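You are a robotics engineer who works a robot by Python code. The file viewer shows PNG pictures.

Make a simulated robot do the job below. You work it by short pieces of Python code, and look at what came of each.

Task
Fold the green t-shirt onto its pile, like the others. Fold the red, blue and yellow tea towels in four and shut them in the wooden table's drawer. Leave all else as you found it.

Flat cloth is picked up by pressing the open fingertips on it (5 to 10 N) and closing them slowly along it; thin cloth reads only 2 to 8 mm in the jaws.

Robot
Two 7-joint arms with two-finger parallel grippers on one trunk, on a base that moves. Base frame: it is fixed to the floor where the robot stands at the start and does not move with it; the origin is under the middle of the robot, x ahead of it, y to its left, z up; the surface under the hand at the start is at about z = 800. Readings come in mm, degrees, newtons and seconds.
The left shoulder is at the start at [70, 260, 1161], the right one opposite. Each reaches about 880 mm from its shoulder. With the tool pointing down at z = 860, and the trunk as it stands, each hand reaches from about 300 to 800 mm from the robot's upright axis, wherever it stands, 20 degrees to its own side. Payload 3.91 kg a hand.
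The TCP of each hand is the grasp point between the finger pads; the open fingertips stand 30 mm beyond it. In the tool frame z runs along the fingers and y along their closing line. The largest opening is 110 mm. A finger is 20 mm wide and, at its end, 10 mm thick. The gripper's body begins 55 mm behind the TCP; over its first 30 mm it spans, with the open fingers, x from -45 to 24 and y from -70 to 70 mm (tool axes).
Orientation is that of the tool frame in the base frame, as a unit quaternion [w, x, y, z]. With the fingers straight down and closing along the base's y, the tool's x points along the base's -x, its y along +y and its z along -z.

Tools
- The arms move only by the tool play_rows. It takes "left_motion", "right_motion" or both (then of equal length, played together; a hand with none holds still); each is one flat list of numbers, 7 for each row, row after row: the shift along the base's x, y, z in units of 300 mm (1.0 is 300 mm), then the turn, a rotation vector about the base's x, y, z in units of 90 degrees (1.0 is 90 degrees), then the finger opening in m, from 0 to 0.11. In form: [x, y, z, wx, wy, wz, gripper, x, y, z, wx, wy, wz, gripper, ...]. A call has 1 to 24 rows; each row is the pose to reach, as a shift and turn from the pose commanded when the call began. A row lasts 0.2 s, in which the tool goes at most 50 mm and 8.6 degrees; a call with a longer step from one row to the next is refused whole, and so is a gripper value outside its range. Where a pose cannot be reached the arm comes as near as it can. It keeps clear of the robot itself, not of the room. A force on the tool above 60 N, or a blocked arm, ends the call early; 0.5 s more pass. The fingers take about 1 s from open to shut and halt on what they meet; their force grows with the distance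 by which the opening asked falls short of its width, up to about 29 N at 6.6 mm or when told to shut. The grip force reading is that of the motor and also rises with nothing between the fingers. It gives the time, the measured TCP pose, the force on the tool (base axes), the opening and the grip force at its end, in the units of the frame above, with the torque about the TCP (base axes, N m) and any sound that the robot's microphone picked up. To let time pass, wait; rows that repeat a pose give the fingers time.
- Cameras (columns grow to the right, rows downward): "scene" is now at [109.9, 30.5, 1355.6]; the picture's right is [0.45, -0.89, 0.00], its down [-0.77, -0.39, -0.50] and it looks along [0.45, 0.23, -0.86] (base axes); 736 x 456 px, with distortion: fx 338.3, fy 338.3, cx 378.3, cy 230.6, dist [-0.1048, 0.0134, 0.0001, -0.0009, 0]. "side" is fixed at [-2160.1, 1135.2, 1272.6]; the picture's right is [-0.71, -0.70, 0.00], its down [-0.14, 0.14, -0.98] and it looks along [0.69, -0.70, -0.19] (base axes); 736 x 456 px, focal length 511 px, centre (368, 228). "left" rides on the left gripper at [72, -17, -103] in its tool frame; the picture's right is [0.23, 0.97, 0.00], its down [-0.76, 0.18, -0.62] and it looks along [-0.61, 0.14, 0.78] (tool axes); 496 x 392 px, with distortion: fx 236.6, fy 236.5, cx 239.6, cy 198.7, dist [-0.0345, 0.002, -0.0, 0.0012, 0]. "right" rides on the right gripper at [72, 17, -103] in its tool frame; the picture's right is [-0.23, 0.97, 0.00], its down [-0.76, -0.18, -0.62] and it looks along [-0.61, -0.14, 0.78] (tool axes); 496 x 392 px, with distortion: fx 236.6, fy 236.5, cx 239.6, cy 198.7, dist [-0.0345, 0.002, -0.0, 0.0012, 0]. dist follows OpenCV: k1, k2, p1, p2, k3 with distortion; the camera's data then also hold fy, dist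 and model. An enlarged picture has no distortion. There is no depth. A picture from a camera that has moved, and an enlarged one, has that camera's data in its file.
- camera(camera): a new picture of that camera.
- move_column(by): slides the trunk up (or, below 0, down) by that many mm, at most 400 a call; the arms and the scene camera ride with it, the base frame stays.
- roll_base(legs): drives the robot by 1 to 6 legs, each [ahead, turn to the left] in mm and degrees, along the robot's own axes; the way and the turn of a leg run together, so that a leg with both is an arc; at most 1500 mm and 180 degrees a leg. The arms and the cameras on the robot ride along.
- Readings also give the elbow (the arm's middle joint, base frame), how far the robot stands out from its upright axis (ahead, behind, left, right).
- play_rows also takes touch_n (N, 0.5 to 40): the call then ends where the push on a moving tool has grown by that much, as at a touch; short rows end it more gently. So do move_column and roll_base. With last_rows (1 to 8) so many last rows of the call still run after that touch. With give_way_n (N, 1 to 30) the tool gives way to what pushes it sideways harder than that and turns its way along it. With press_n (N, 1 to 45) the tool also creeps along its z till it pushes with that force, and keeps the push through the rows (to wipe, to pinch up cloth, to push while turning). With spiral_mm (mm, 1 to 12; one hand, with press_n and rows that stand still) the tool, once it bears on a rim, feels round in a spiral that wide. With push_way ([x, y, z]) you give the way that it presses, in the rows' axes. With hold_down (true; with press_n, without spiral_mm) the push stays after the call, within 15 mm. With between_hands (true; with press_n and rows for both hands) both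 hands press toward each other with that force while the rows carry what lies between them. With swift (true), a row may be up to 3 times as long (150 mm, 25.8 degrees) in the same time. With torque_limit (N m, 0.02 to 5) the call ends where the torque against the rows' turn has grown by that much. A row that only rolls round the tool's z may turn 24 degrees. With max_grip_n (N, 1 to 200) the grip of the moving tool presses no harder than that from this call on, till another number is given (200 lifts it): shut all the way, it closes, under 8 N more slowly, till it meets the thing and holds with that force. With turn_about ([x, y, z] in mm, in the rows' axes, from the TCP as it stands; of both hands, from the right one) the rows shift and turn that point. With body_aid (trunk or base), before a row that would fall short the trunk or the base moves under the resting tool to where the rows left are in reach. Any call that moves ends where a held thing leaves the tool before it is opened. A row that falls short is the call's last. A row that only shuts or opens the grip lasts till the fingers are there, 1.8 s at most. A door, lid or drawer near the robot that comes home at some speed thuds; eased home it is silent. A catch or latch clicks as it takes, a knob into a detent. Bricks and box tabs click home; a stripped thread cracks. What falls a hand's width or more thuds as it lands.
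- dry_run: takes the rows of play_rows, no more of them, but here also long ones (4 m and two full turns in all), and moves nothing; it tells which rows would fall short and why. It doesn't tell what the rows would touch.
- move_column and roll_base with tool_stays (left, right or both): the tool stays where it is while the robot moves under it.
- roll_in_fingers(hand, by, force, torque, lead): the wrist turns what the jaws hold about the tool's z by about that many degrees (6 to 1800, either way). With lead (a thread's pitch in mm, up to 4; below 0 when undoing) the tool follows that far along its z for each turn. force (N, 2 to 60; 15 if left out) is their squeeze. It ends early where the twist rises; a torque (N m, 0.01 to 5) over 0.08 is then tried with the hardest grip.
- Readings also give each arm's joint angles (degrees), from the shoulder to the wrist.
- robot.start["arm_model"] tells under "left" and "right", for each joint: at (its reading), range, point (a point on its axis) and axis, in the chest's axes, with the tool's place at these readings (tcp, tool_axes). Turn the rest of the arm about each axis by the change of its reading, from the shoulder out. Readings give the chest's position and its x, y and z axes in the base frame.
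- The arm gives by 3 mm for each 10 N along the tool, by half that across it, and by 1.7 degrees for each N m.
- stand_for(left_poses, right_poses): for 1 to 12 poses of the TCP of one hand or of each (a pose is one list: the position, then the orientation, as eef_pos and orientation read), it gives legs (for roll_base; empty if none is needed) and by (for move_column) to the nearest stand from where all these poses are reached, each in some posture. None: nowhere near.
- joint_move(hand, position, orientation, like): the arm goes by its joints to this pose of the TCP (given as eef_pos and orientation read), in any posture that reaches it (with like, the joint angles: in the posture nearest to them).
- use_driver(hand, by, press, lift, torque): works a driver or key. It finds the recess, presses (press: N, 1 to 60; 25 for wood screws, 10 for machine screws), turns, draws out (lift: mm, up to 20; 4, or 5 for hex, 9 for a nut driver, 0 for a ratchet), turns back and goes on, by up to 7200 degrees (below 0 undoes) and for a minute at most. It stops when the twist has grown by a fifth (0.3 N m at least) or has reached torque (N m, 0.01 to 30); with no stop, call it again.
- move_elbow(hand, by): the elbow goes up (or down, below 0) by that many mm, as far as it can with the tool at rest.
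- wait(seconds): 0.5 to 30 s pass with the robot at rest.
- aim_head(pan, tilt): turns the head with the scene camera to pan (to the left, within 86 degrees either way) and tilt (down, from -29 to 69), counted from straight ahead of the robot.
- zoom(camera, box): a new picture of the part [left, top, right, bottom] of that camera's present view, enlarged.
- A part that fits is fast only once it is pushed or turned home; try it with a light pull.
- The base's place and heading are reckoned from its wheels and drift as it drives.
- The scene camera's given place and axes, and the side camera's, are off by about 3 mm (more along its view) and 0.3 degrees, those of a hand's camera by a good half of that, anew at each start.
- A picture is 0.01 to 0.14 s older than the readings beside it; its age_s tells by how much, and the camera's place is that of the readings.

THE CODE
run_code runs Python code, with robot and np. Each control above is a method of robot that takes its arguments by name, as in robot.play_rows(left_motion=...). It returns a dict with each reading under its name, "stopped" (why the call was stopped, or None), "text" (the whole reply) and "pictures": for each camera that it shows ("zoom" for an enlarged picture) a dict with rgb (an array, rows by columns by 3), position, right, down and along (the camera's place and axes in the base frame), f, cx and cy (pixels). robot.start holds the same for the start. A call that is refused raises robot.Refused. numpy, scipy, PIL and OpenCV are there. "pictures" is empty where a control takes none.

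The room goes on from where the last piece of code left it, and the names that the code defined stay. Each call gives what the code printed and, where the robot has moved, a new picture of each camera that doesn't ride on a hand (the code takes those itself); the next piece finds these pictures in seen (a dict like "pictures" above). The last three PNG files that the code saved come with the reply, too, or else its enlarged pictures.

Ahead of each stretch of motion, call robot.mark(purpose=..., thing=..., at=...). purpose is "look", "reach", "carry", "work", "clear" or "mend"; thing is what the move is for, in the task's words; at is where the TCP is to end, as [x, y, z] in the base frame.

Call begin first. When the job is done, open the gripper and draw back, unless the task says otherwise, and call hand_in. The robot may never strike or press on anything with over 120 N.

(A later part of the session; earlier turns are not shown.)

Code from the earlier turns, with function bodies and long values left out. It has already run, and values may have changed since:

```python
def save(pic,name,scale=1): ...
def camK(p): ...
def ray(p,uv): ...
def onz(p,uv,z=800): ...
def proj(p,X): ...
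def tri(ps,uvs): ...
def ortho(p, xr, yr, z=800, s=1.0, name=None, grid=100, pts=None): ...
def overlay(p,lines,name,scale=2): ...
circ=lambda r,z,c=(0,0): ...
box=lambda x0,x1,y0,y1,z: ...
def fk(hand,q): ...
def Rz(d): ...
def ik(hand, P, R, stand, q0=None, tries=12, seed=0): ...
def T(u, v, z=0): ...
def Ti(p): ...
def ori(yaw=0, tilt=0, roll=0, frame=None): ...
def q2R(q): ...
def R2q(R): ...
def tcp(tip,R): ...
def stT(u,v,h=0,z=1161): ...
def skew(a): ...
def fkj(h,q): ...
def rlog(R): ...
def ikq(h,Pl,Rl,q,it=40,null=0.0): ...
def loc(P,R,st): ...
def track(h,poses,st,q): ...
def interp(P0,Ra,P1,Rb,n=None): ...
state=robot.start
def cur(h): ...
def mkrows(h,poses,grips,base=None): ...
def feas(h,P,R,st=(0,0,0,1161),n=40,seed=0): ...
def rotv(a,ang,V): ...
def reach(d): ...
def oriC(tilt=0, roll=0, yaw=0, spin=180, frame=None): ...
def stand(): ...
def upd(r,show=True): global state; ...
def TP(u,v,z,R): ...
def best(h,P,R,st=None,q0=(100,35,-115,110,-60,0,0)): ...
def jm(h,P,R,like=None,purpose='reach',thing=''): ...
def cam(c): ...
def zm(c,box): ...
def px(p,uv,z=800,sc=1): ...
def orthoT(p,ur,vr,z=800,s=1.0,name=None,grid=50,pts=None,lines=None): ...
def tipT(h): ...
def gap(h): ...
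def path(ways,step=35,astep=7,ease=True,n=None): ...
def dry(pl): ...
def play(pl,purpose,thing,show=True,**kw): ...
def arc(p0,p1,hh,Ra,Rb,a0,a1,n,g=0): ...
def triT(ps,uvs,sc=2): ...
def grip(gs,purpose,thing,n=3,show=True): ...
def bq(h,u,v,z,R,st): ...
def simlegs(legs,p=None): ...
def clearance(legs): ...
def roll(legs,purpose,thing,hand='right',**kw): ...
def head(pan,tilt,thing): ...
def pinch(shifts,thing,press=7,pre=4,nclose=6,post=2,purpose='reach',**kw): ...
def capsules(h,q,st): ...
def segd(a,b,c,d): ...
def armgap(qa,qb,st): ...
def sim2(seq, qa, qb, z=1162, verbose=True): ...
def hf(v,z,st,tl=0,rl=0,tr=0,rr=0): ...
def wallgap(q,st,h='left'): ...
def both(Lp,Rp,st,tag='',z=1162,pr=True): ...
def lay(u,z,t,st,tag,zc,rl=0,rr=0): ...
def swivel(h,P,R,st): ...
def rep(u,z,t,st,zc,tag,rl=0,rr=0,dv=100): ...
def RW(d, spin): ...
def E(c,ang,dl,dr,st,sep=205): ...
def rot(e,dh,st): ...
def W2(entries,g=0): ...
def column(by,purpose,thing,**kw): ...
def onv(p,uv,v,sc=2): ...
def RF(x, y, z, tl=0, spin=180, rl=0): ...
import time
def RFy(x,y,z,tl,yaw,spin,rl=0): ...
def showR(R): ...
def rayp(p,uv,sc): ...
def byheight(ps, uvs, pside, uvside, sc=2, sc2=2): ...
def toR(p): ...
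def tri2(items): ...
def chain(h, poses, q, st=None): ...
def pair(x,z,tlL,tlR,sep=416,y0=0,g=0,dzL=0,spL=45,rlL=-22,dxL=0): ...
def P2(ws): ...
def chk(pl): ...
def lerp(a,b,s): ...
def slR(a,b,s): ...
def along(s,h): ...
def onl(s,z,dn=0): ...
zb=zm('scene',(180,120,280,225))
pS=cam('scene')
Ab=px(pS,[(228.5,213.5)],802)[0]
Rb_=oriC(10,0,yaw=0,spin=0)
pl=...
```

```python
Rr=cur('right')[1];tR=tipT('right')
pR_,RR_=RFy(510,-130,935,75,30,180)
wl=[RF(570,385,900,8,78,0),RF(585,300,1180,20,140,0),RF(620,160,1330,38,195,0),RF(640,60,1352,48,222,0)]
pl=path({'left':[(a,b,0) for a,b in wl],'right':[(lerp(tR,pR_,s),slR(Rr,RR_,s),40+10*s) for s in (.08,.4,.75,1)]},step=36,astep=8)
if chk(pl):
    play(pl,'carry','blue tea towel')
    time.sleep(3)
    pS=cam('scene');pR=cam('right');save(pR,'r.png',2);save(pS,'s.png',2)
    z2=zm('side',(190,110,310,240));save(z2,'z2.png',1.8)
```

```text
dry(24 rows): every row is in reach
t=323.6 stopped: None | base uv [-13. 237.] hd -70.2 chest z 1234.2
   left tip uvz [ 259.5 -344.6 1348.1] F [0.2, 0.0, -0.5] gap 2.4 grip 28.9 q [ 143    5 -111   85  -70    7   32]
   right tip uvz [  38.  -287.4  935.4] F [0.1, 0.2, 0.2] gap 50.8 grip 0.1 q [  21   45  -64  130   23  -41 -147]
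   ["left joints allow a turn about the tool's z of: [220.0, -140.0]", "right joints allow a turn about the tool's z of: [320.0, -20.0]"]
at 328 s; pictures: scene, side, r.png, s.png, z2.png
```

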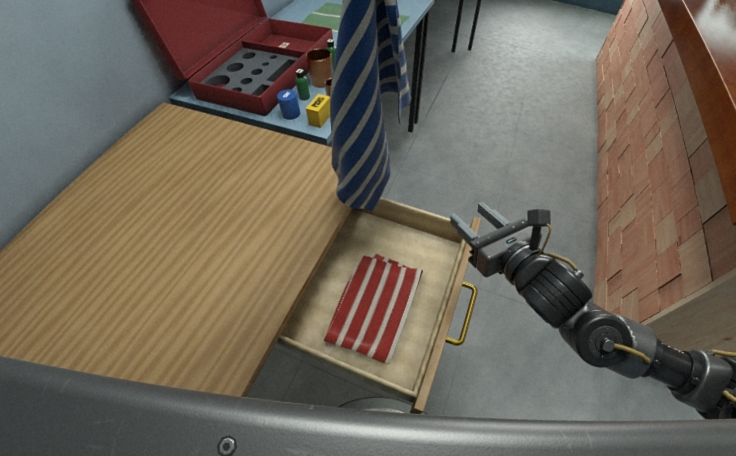

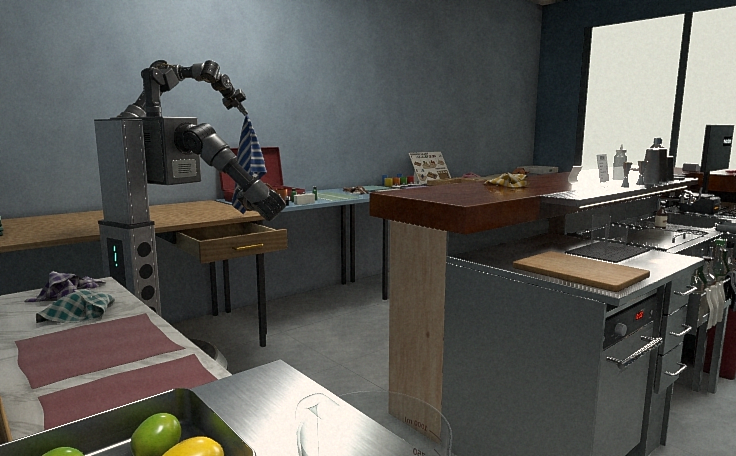

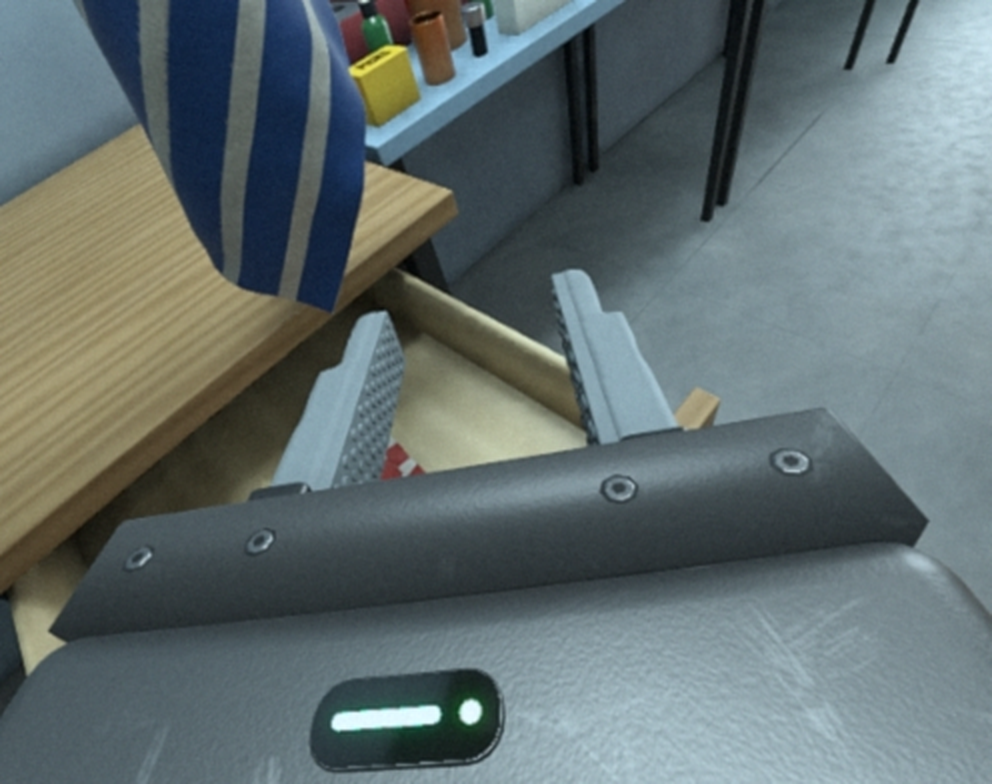

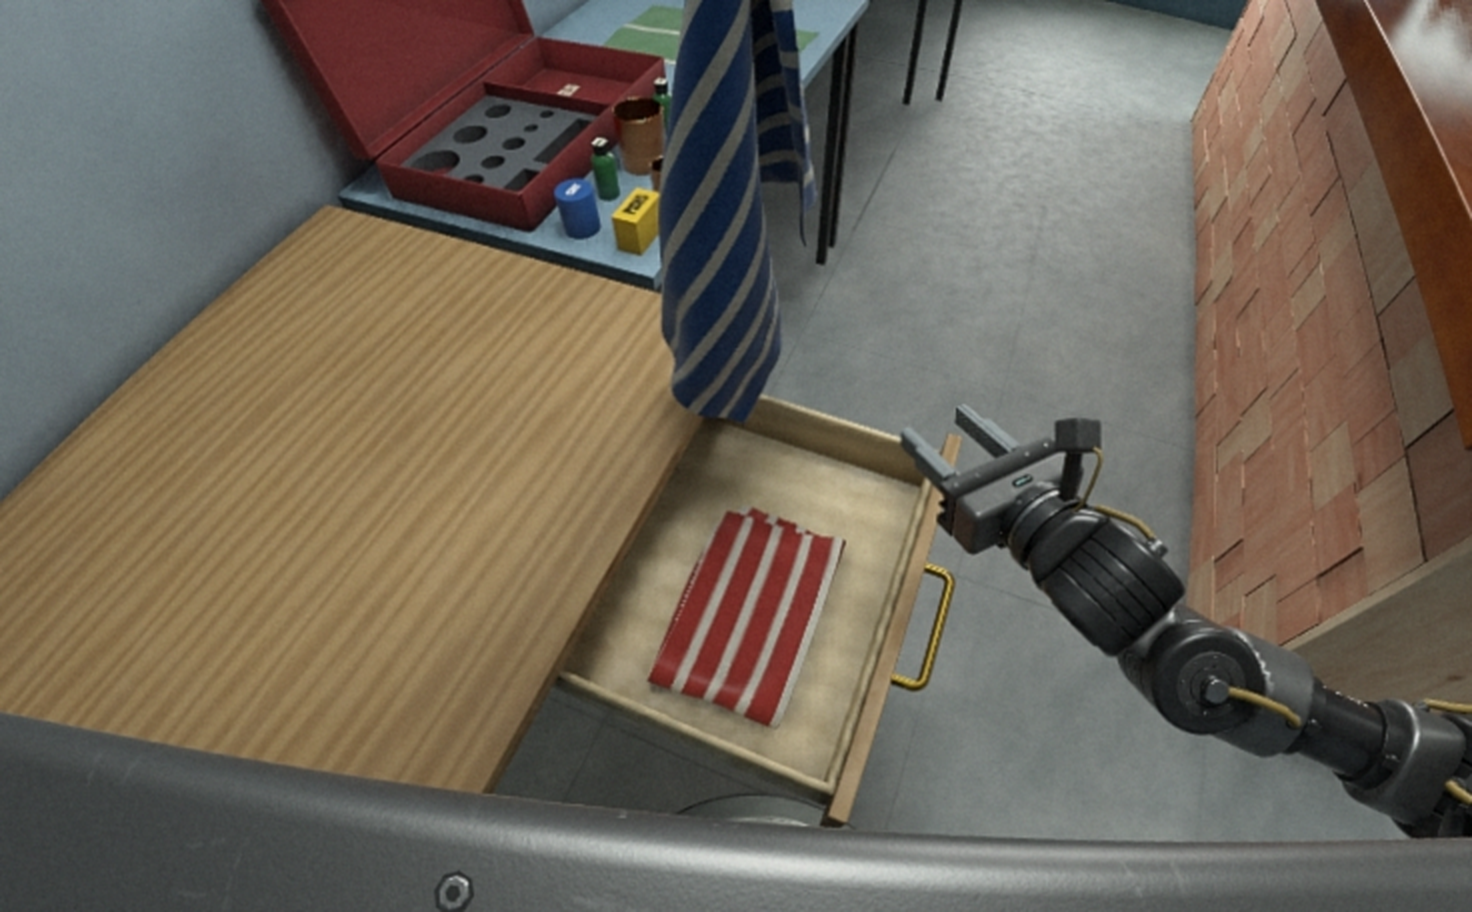

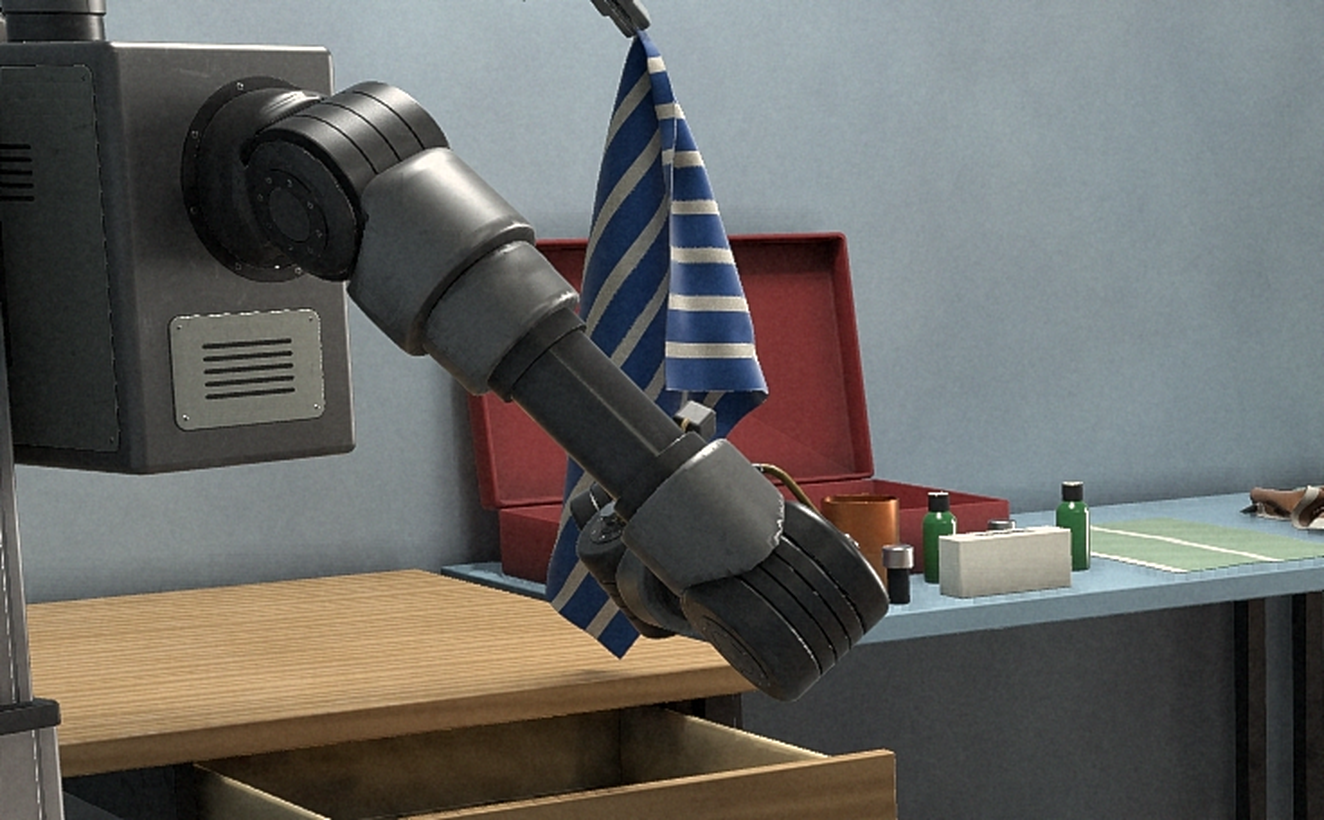

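```python
pL=cam('left');save(pL,'l.png',2)
z1=zm('scene',(310,0,440,220));save(z1,'z1.png',2)
```

```text
at 331 s; pictures: l.png, z1.png
```

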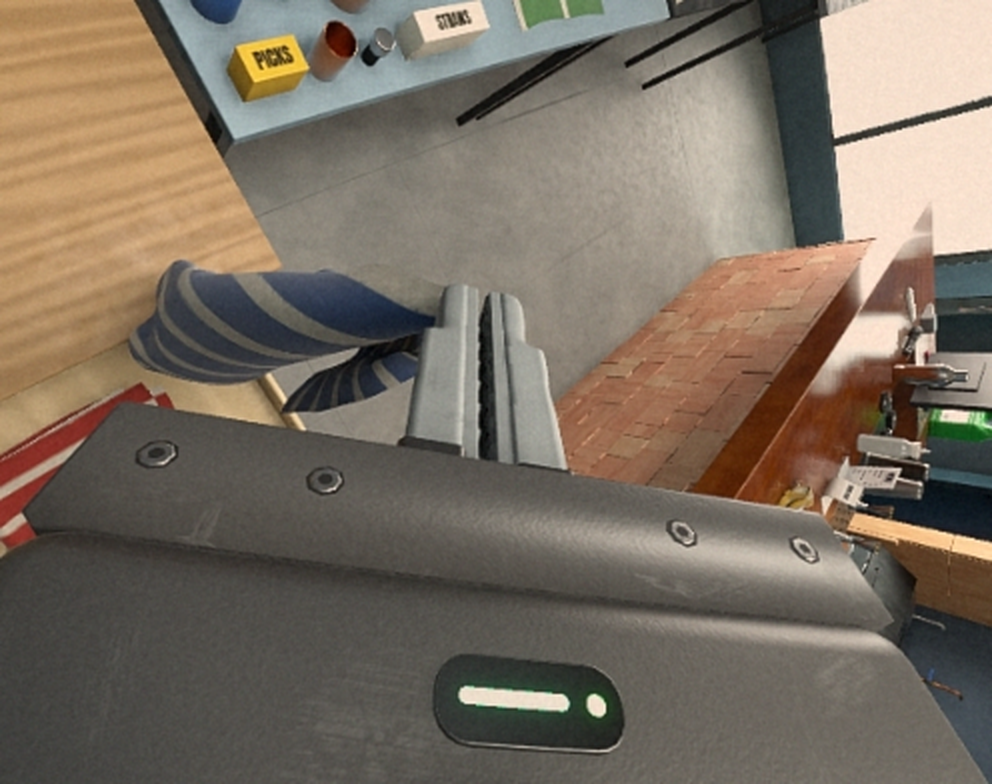

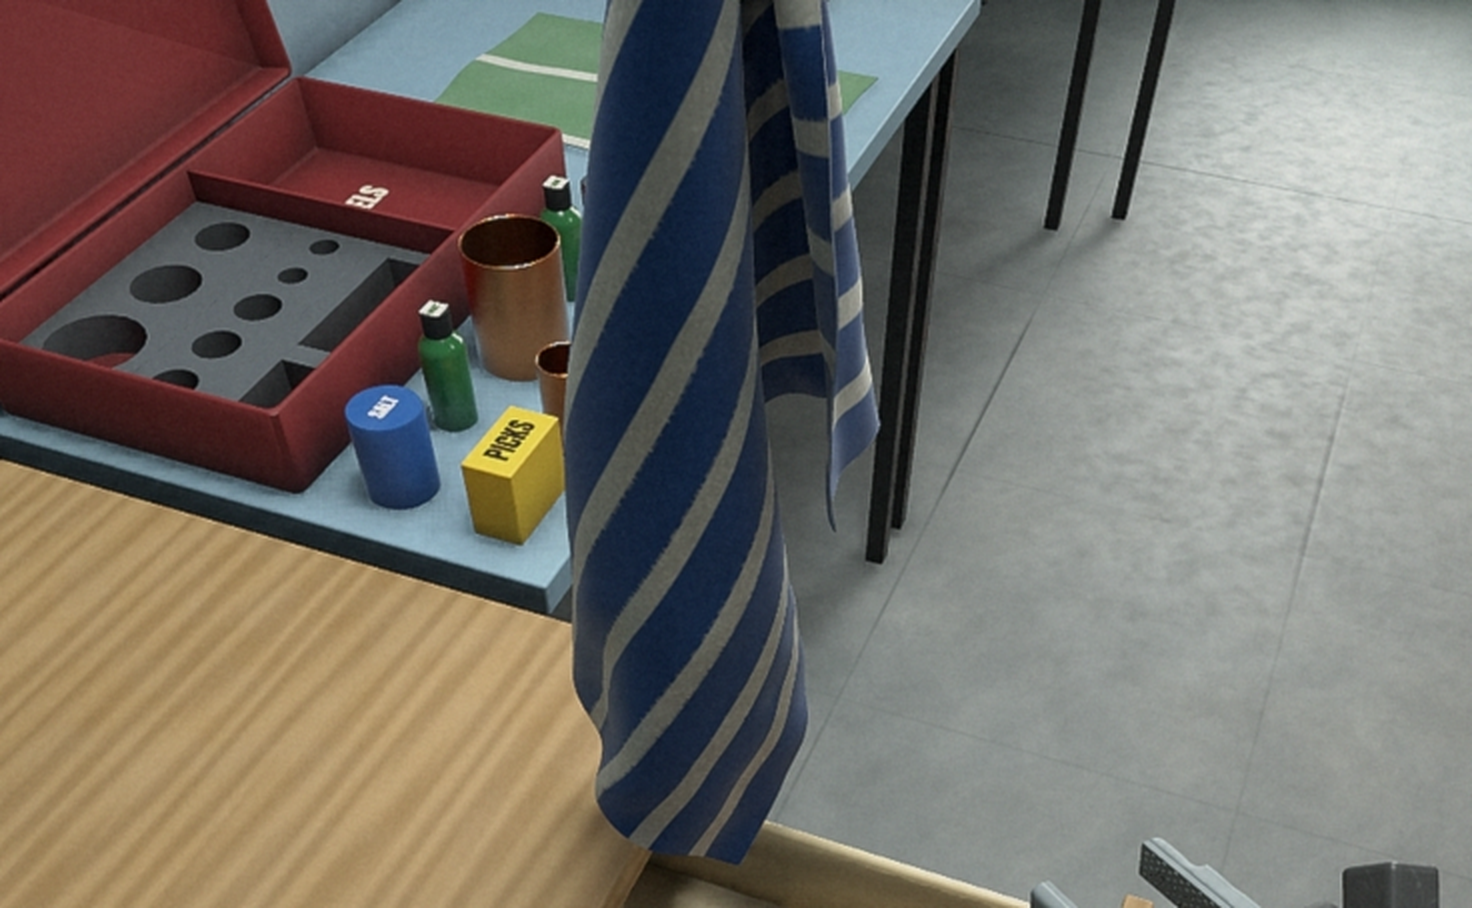

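```python
Bp,e=tri2([(z1,(835,530),2),(pL,(283,412),2)]);print(Bp,toR(Bp),e,np.linalg.norm(Bp-tipT('left')))
z2=zm('side',(230,140,285,185));save(z2,'z2.png',1.5)
z1=zm('scene',(370,50,430,130));save(z1,'z1.png',1.5)
z3=zm('left',(120,150,230,220));save(z3,'z3.png',1.8)
d=toR(Bp);qR=np.array(state['right_joint angles'])
for yaw in (-10,0,10,20):
    dirv=np.array([np.cos(np.radians(yaw)),np.sin(np.radians(yaw)),0]);g=d+dirv*22+np.array([0,0,12])
    p,R=RFy(*g,85,yaw,180);p0,_=RFy(*(g-dirv*60),85,yaw,180)
    pl=path({'right':[(p0,R,46),(p,R,46)]});tr=track('right',pl['right'][0],stand(),qR)
    print(yaw,round(max(a[0] for a in tr),1),np.round(tr[-1][1]),armgap(np.array(state['left_joint angles']),tr[-1][1],stand()))
```

```text
[ 194.9 -332.8 1050.2] [ 606.3    3.5 1050.2] [1.4, 1.4] 305.0686410894481
-10 96.9 [  54.    4.  -89.   94.   81.  -58. -169.] 212
0 71.5 [  58.    7.  -93.  101.   81.  -62. -169.] 211
10 73.5 [  17.  -20.   -5.  117.  -27.  -58. -169.] 220
20 12.9 [  64.   17. -100.  111.   65.  -62. -152.] 213
at 331 s; pictures: z2.png, z1.png, z3.png
```

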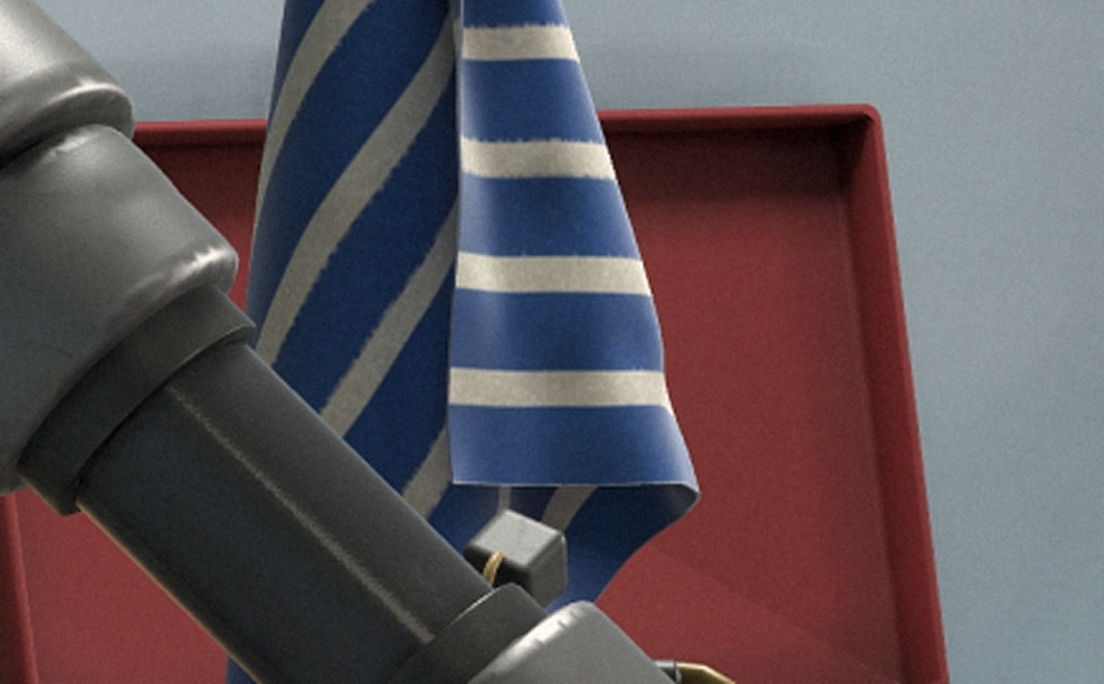

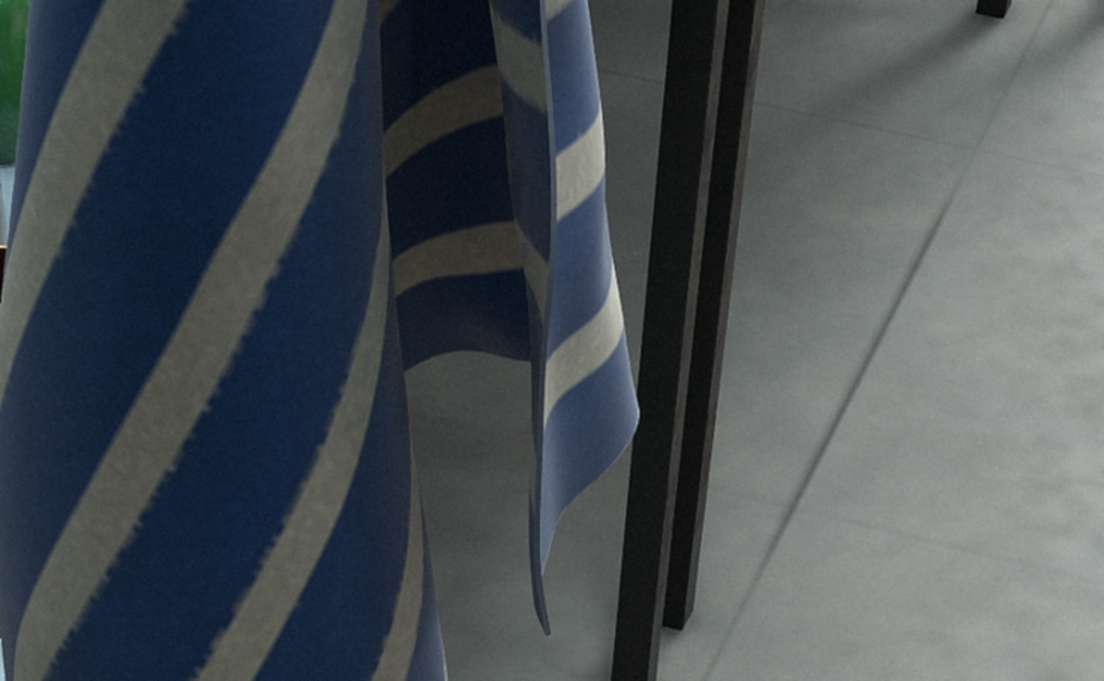

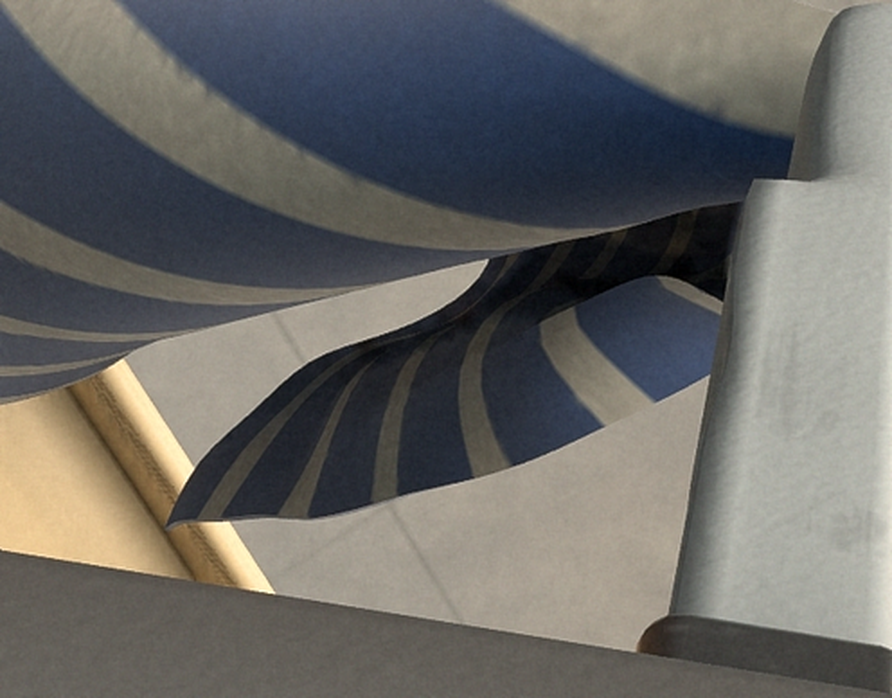

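```python
for tl in (85,70,55):
  for yaw in (5,15,25,35):
    a=np.radians(yaw);t_=np.radians(tl);dirv=np.array([np.cos(a)*np.sin(t_),np.sin(a)*np.sin(t_),-np.cos(t_)]);g=d+np.array([np.cos(a),np.sin(a),0])*22+np.array([0,0,12 if tl>80 else 6])
    p,R=RFy(*g,tl,yaw,180);p0,_=RFy(*(g-dirv*55),tl,yaw,180)
    pl=path({'right':[(p0,R,46),(p,R,46)]});tr=track('right',pl['right'][0],stand(),qR)
    t=robot.dry_run(right_motion=mkrows('right',*pl['right']))['text']
    print(tl,yaw,round(max(a[0] for a in tr),1),np.round(tr[-1][1]),t[:110])
```

```text
85 5 88.4 [  17.  -20.   -6.  118.  -24.  -59. -169.] right hand would fall short: row 3, 4, 5, 6, 7, 8, 9, 10 (row 3: joint 7 at its end (1 is at the shoulder); sh
85 15 58.8 [  17.  -20.   -4.  117.  -29.  -57. -169.] right hand would fall short: row 4, 5, 6, 7, 8, 9, 10 (row 4: joint 7 at its end (1 is at the shoulder); short
85 25 0.3 [  52.   20.  -81.  113.   40.  -55. -149.] every row is in reach
85 35 0.1 [  47.   24.  -66.  114.   11.  -45. -134.] every row is in reach
70 5 16.5 [ 58.   7. -58. 109. -60. -95. -64.] right hand would fall short: row 4, 5, 6, 7, 8, 9, 10 (row 4: joint 7 at its end (1 is at the shoulder); short
70 15 0.3 [ 69.  15. -72. 112. -56. -80. -55.] right hand would fall short: row 5, 6, 7, 8, 9, 10 (row 5: the arm would meet the robot's body; short by 30.0 
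70 25 0.2 [ 85.  22. -97. 115. -26. -65. -63.] every row is in reach
70 35 0.1 [ 70.  27. -78. 114. -23. -53. -89.] every row is in reach
55 5 0.3 [  48.    1.  -48.  108.   -8. -100. -127.] every row is in reach
55 15 0.2 [  46.    2.  -53.  110.   31.  -95. -167.] every row is in reach
55 25 0.2 [ 107.   12. -111.  110.  -48.  -42.  -25.] every row is in reach
55 35 0.1 [ 93.  21. -93. 109. -48. -39. -51.] every row is in reach
at 331 s; pictures: scene, side
```

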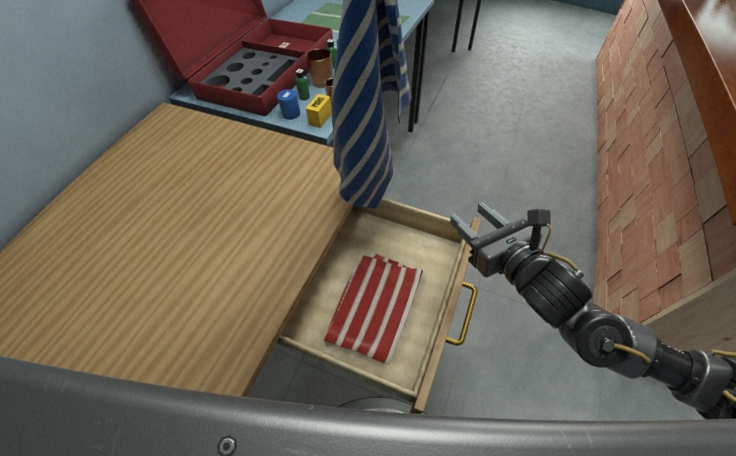

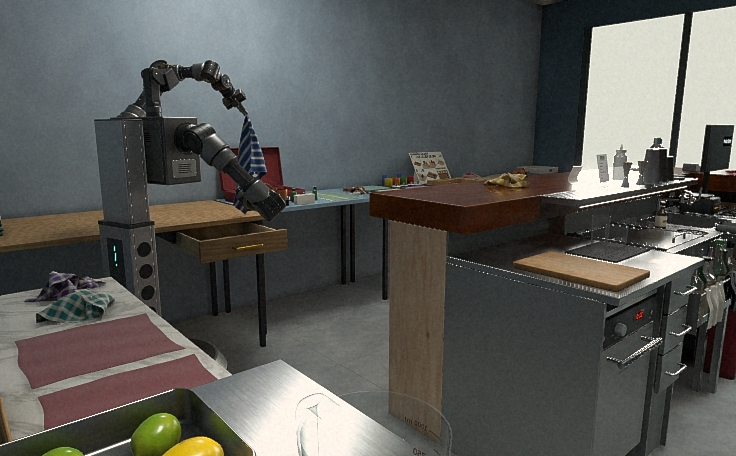

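```python
yaw=27;a=np.radians(yaw);dirv=np.array([np.cos(a),np.sin(a),0]);side=np.array([np.sin(a),-np.cos(a),0])
g=d+dirv*22+side*5+np.array([0,0,12]);p0,R=RFy(*(g-dirv*55),85,yaw,180)
pl=path({'right':[(p0,R,46)]})
if chk(pl):
    play(pl,'reach','blue tea towel')
    z1=zm('scene',(370,50,430,130));z3=zm('right',(150,30,330,190));save(z1,'z1.png',1.5);save(z3,'z3.png',2)
```

```text
dry(8 rows): every row is in reach
t=332.6 stopped: None | base uv [-13. 237.] hd -70.2 chest z 1234.3
   left tip uvz [ 260.  -345.2 1348.3] F [0.3, 0.1, -0.7] gap 2.4 grip 28.9 q [ 143    5 -111   85  -70    7   32]
   right tip uvz [ 167.4 -314.5 1061.7] F [0.2, -0.1, 0.2] gap 47.6 grip 0.1 q [  34   20  -61  124   30  -54 -162]
   ["right joints allow a turn about the tool's z of: [340.0, -10.0]"]
at 333 s; pictures: scene, side, z1.png, z3.png
```

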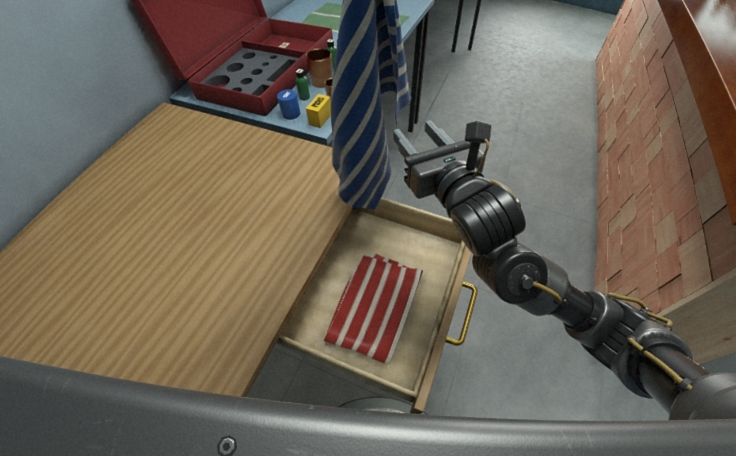

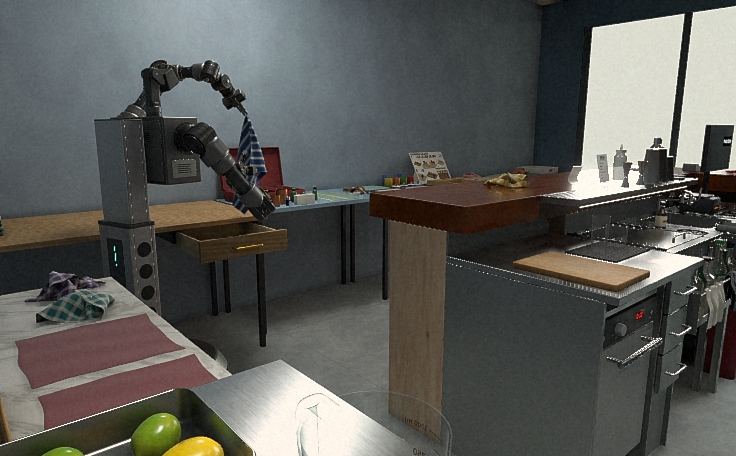

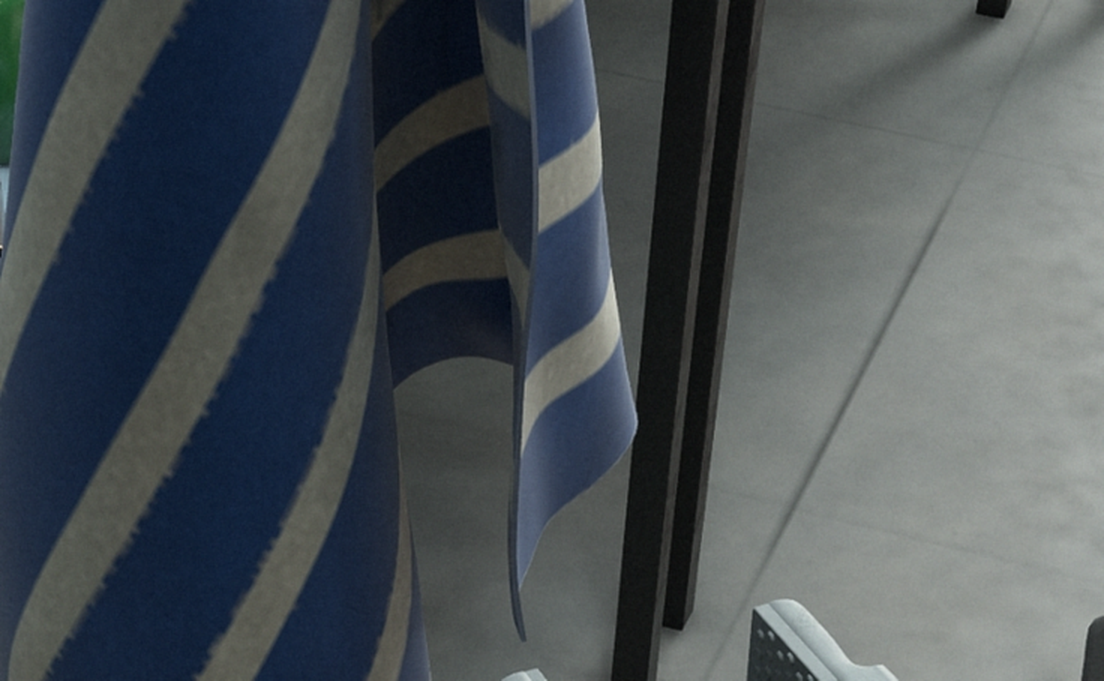

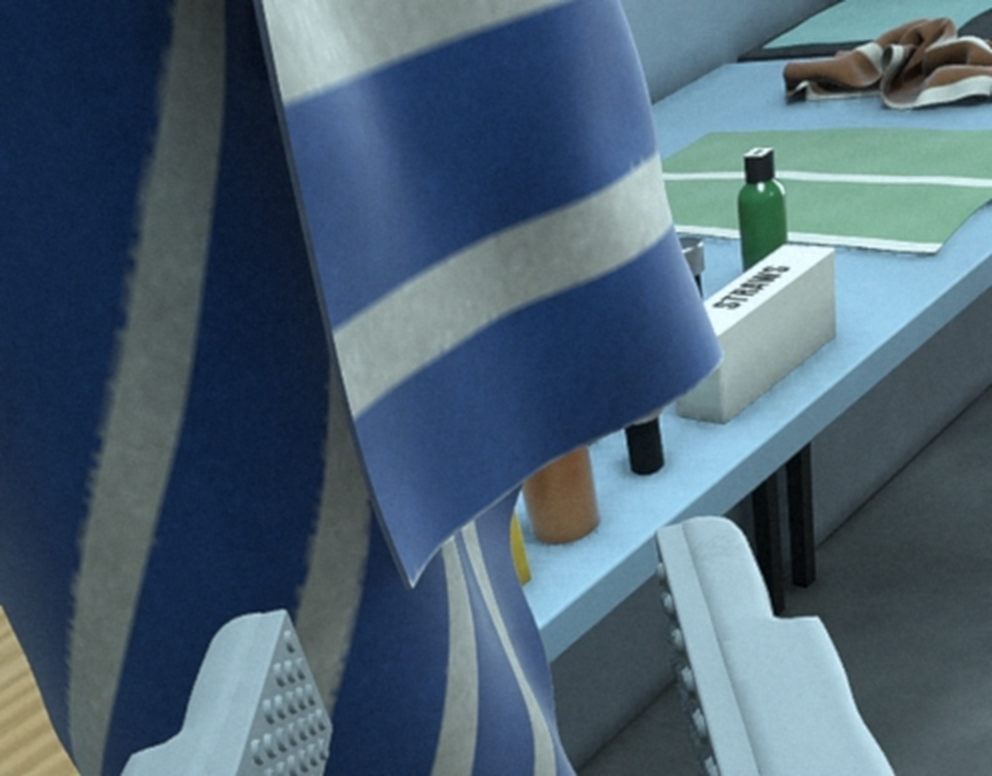

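```python
Bp,e=tri2([(z1,(524,640),1.5),(z3,(412,586),2)]);d=toR(Bp);print(Bp,d,e)
g=d+dirv*23+side*4+np.array([0,0,12]);p,R=RFy(*g,85,yaw,180)
pl=path({'right':[(p,R,46)]},step=25)
if chk(pl):
    play(pl,'reach','blue tea towel',show=False)
    grip({'right':0},'reach','blue tea towel',n=1)
    pR=cam('right');save(pR,'r.png',2)
```

```text
[ 194.4 -320.7 1057.2] [ 594.8    7.1 1057.2] [0.0, 0.0]
dry(4 rows): every row is in reach
t=334.8 stopped: None | base uv [-13. 237.] hd -70.2 chest z 1234.3
   left tip uvz [ 260.2 -345.1 1348.4] F [0.1, 0.0, -0.7] gap 2.4 grip 29.3 q [ 143    5 -111   85  -70    7   32]
   right tip uvz [ 209.3 -338.6 1069.1] F [0.2, 0.1, 0.2] gap 2.0 grip 29.2 q [  38   15  -60  116   26  -53 -158]
   ["right joints allow a turn about the tool's z of: [150.0, -60.0]"]
at 335 s; pictures: scene, side, r.png
```

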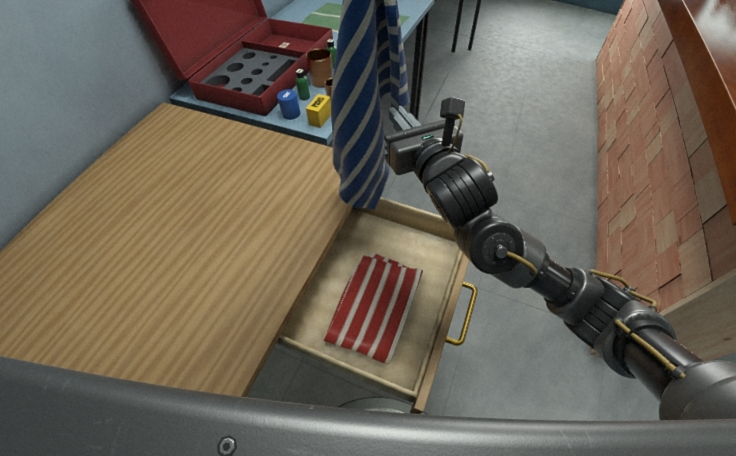

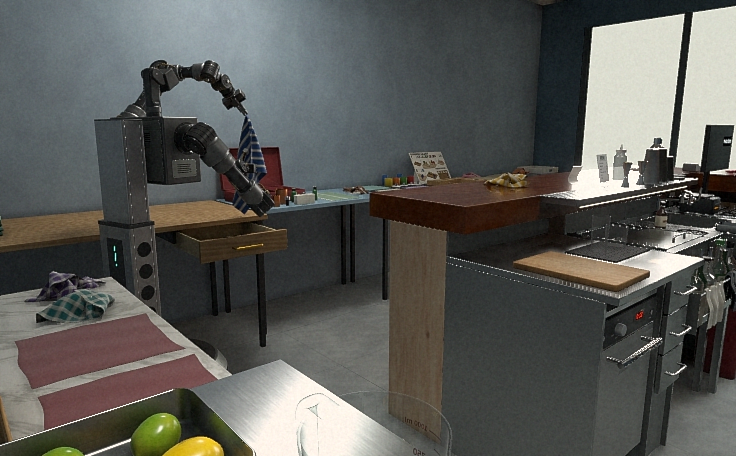

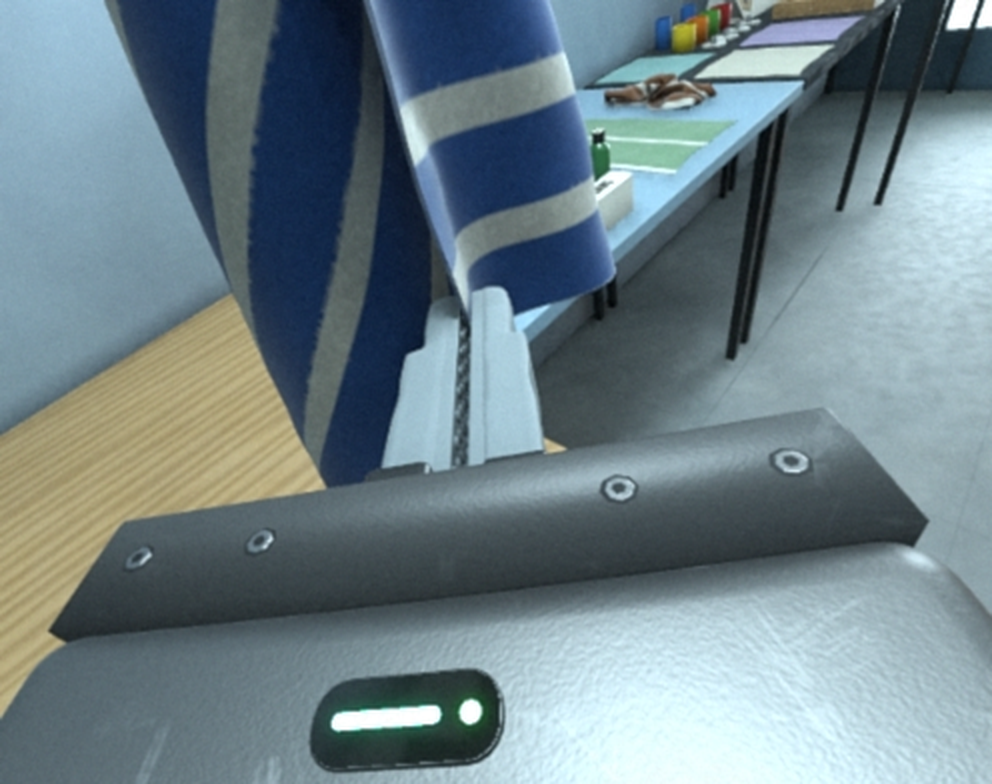

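```python
def ev(tag,Lp,Rp,hd,z,u0=-13,v0=237):
    s_=stT(u0,v0,hd,z);a=bq('left',*Lp,s_);b=bq('right',*Rp,s_)
    print(tag,hd,z,'L',a[0],a[1],'R',b[0],b[1],'gap',armgap(a[1],b[1],s_))
for hd,vL in [(-28,95),(-35,50)]:
  z=1160;vR=vL-300;uN=350;uF=573
  ev('f1 start',(uF+40,vL-8,1235,oriC(30,-15,0,270)),(uF+40,vR+12,1235,oriC(35,0,0,270)),hd,z)
  ev('f1 mid  ',(uN-15,vL-8,1020,oriC(5,-15,0,270)),(uN-15,vR+12,1020,oriC(5,0,0,270)),hd,z)
  ev('f1 end  ',(uF-15,vL-8,812,oriC(0,-10,0,270)),(uF-15,vR+12,812,oriC(0,0,0,270)),hd,z)
  ev('f2 start',(uF-40,vL-15,802,oriC(-10,0,0,180)),(uN+40,vL-15,802,oriC(15,0,0,180)),hd,z)
  ev('f2 top',(uF-40,vL-150,930,oriC(-10,0,0,180)),(uN+40,vL-150,930,oriC(15,0,0,180)),hd,z)
  ev('f2 end  ',(uF-40,vR+30,812,oriC(-10,-12,0,180)),(uN+40,vR+30,812,oriC(15,10,0,180)),hd,z)
```

```text
f1 start -28 1160 L 0.0 [143, 15, -115, 87, -73, 19, 101] R 0.1 [131, 1, -131, 45, -49, 44, -144] gap 163
f1 mid   -28 1160 L 0.1 [127, 11, -98, 134, -61, 9, 156] R 0.0 [127, 30, -117, 111, -69, 24, -129] gap 162
f1 end   -28 1160 L 0.0 [92, 22, -105, 89, -65, 1, 95] R 17.2 [88, -14, -144, 17, -63, 51, -162] gap 143
f2 start -28 1160 L 0.0 [94, 11, -115, 76, -67, 20, 4] R 0.0 [95, -7, -111, 108, -66, -17, -5] gap 61
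f2 top -28 1160 L 0.2 [108, -16, -139, 44, -59, 60, 5] R 0.0 [112, 14, -109, 117, -64, -1, -16] gap 62
f2 end   -28 1160 L 26.2 [91, -20, -144, 31, -27, 49, 24] R 0.0 [90, 35, -104, 102, -58, -5, -51] gap 52
f1 start -35 1160 L 0.0 [144, 16, -118, 87, -75, 19, 104] R 7.6 [124, -10, -144, 26, -32, 60, -137] gap 149
f1 mid   -35 1160 L 0.1 [127, 12, -100, 132, -63, 10, 159] R 0.1 [126, 23, -120, 98, -66, 27, -141] gap 167
f1 end   -35 1160 L 0.0 [92, 26, -105, 90, -66, 0, 99] R 85.9 [94, -12, -144, 34, -37, 53, -137] gap 121
f2 start -35 1160 L 0.0 [94, 16, -114, 77, -67, 19, 7] R 0.0 [94, -7, -110, 103, -65, -15, -17] gap 63
f2 top -35 1160 L 0.2 [107, -13, -141, 42, -58, 61, 8] R 0.0 [110, 12, -108, 107, -63, 2, -29] gap 57
f2 end   -35 1160 L 25.0 [87, -20, -144, 19, -35, 53, 19] R 0.0 [90, 28, -105, 89, -58, 2, -62] gap 52
at 335 s; pictures: none, as the robot has not moved
```

```python
for hd,vL,z in [(-24,60,1160),(-28,55,1160),(-26,60,1232)]:
  vR=vL-300;uN=345;uF=568;k=dict(u0=33,v0=187)
  ev('f1 start',(uF+40,vL-8,1235,oriC(30,-15,0,270)),(uF+40,vR+12,1235,oriC(35,0,0,270)),hd,z,**k)
  ev('f1 mid  ',(uN-15,vL-8,1020,oriC(5,-15,0,270)),(uN-15,vR+12,1020,oriC(5,0,0,270)),hd,z,**k)
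  ev('f1 end  ',(uF-15,vL-8,812,oriC(0,-10,0,270)),(uF-15,vR+12,812,oriC(0,0,0,270)),hd,z,**k)
  ev('f2 start',(uF-40,vL-15,802,oriC(-8,0,0,180)),(uN+40,vL-15,802,oriC(15,0,0,180)),hd,z,**k)
  ev('f2 top',(uF-40,vL-150,930,oriC(-8,-5,0,180)),(uN+40,vL-150,930,oriC(15,0,0,180)),hd,z,**k)
  ev('f2 end  ',(uF-40,vR+30,812,oriC(-8,-12,0,180)),(uN+40,vR+30,812,oriC(15,10,0,180)),hd,z,**k)
clearance([[70,44]])
```

```text
f1 start -24 1160 L 0.0 [145, 13, -111, 94, -72, 20, 109] R 0.1 [136, 17, -117, 71, -60, 27, -141] gap 157
f1 mid   -24 1160 L 0.1 [130, 4, -95, 138, -58, 9, 164] R 0.0 [131, 40, -114, 127, -72, 22, -119] gap 168
f1 end   -24 1160 L 0.0 [92, 18, -106, 98, -65, -2, 103] R 0.1 [98, 7, -128, 62, -60, 24, -146] gap 153
f2 start -24 1160 L 0.0 [95, 8, -113, 87, -66, 14, 13] R 0.1 [98, -8, -115, 121, -67, -21, 13] gap 52
f2 top -24 1160 L 0.1 [108, -9, -115, 63, -66, 35, 10] R 0.0 [116, 18, -110, 133, -65, -5, -1] gap 62
f2 end   -24 1160 L 33.6 [98, -20, -144, 51, -17, 38, 35] R 0.0 [89, 46, -104, 119, -60, -12, -43] gap 67
f1 start -28 1160 L 0.0 [147, 16, -113, 98, -73, 20, 111] R 0.1 [135, 11, -119, 65, -56, 31, -142] gap 157
f1 mid   -28 1160 L 0.1 [133, 5, -98, 140, -55, 8, 168] R 0.0 [129, 35, -114, 123, -70, 22, -122] gap 161
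f1 end   -28 1160 L 0.0 [92, 23, -106, 102, -65, -4, 106] R 0.1 [98, -1, -132, 54, -58, 30, -148] gap 151
f2 start -28 1160 L 0.0 [95, 14, -113, 91, -66, 12, 16] R 0.1 [97, -9, -113, 118, -67, -20, 8] gap 61
f2 top -28 1160 L 0.1 [108, -3, -114, 69, -66, 32, 14] R 0.0 [115, 15, -109, 129, -64, -4, -6] gap 64
f2 end   -28 1160 L 21.9 [97, -20, -142, 47, -29, 44, 29] R 0.0 [89, 40, -104, 114, -59, -10, -46] gap 50
f1 start -26 1232 L 0.0 [139, 17, -111, 106, -71, 10, 118] R 0.0 [128, 18, -113, 78, -57, 17, -139] gap 152
f1 mid   -26 1232 L 0.3 [127, -2, -108, 141, -51, -6, 167] R 0.0 [119, 38, -114, 127, -69, 11, -119] gap 163
f1 end   -26 1232 L 0.0 [82, 20, -104, 93, -64, -10, 97] R 0.1 [89, 1, -131, 50, -56, 25, -149] gap 152
f2 start -26 1232 L 0.0 [85, 10, -112, 82, -66, 6, 9] R 0.1 [84, -7, -116, 112, -69, -30, 2] gap 57
f2 top -26 1232 L 0.1 [99, -6, -113, 64, -66, 25, 9] R 0.0 [104, 15, -113, 128, -65, -15, -6] gap 59
f2 end   -26 1232 L 28.7 [88, -20, -144, 44, -22, 35, 28] R 0.0 [78, 42, -102, 110, -55, -17, -53] gap 57
end [ 32.2 185.8 -26.2] column (array([-189.,  111.]), array([ 72., 433.])) arms (array([-222., -324.]), array([613., 289.]))
at 335 s; pictures: none, as the robot has not moved
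```

```python
cx,cy=620,50;sep=280;a=np.radians(119)
pL_,RL_=RFy(cx+sep/2*np.cos(a),cy+sep/2*np.sin(a),1278,28,29,268,-15)
pR_,RR_=RFy(cx-sep/2*np.cos(a),cy-sep/2*np.sin(a),1272,35,29,270,0)
tL,tR=tipT('left'),tipT('right')
pl=path({'left':[(pL_,RL_,0)],'right':[(pR_,RR_,0)]},step=35)
trL=track('left',pl['left'][0],stand(),np.array(state['left_joint angles']));trR=track('right',pl['right'][0],stand(),np.array(state['right_joint angles']))
print(np.round(trL[-1][1]),np.round(trR[-1][1]),min(armgap(a_[1],b_[1],stand()) for a_,b_ in zip(trL,trR)),[round(np.linalg.norm(a_[0]+30*a_[1][:,2]-b_[0]-30*b_[1][:,2])) for a_,b_ in zip(pl['left'][0],pl['right'][0])])
if chk(pl):
    play(pl,'carry','blue tea towel')
    time.sleep(1)
    pS=cam('scene');save(pS,'s.png',2);z2=zm('side',(170,90,310,240));save(z2,'z2.png',1.6)
```

```text
[ 146.   22. -112.  107.  -74.   18.  113.] [ 125.   13.  -99.   70.  -70.   15. -145.] 122 [280, 268, 253, 241, 230, 221, 215, 212, 211, 214, 219, 227, 238, 250, 264, 276, 280]
dry(17 rows): every row is in reach
t=340.1 stopped: None | base uv [-13. 237.] hd -70.2 chest z 1234.1
   left tip uvz [ 335.6 -224.9 1278.2] F [-0.4, -0.6, -0.7] gap 2.4 grip 28.8 q [ 148   21 -115  107  -70   19  114]
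   right tip uvz [ 150.  -435.2 1271.8] F [0.7, 0.1, 0.0] gap 2.0 grip 28.4 q [ 124   14  -97   69  -72   13 -147]
   ["left joints allow a turn about the tool's z of: [290.0, -60.0]", "right joints allow a turn about the tool's z of: [320.0, -50.0]"]
at 342 s; pictures: scene, side, s.png, z2.png
```

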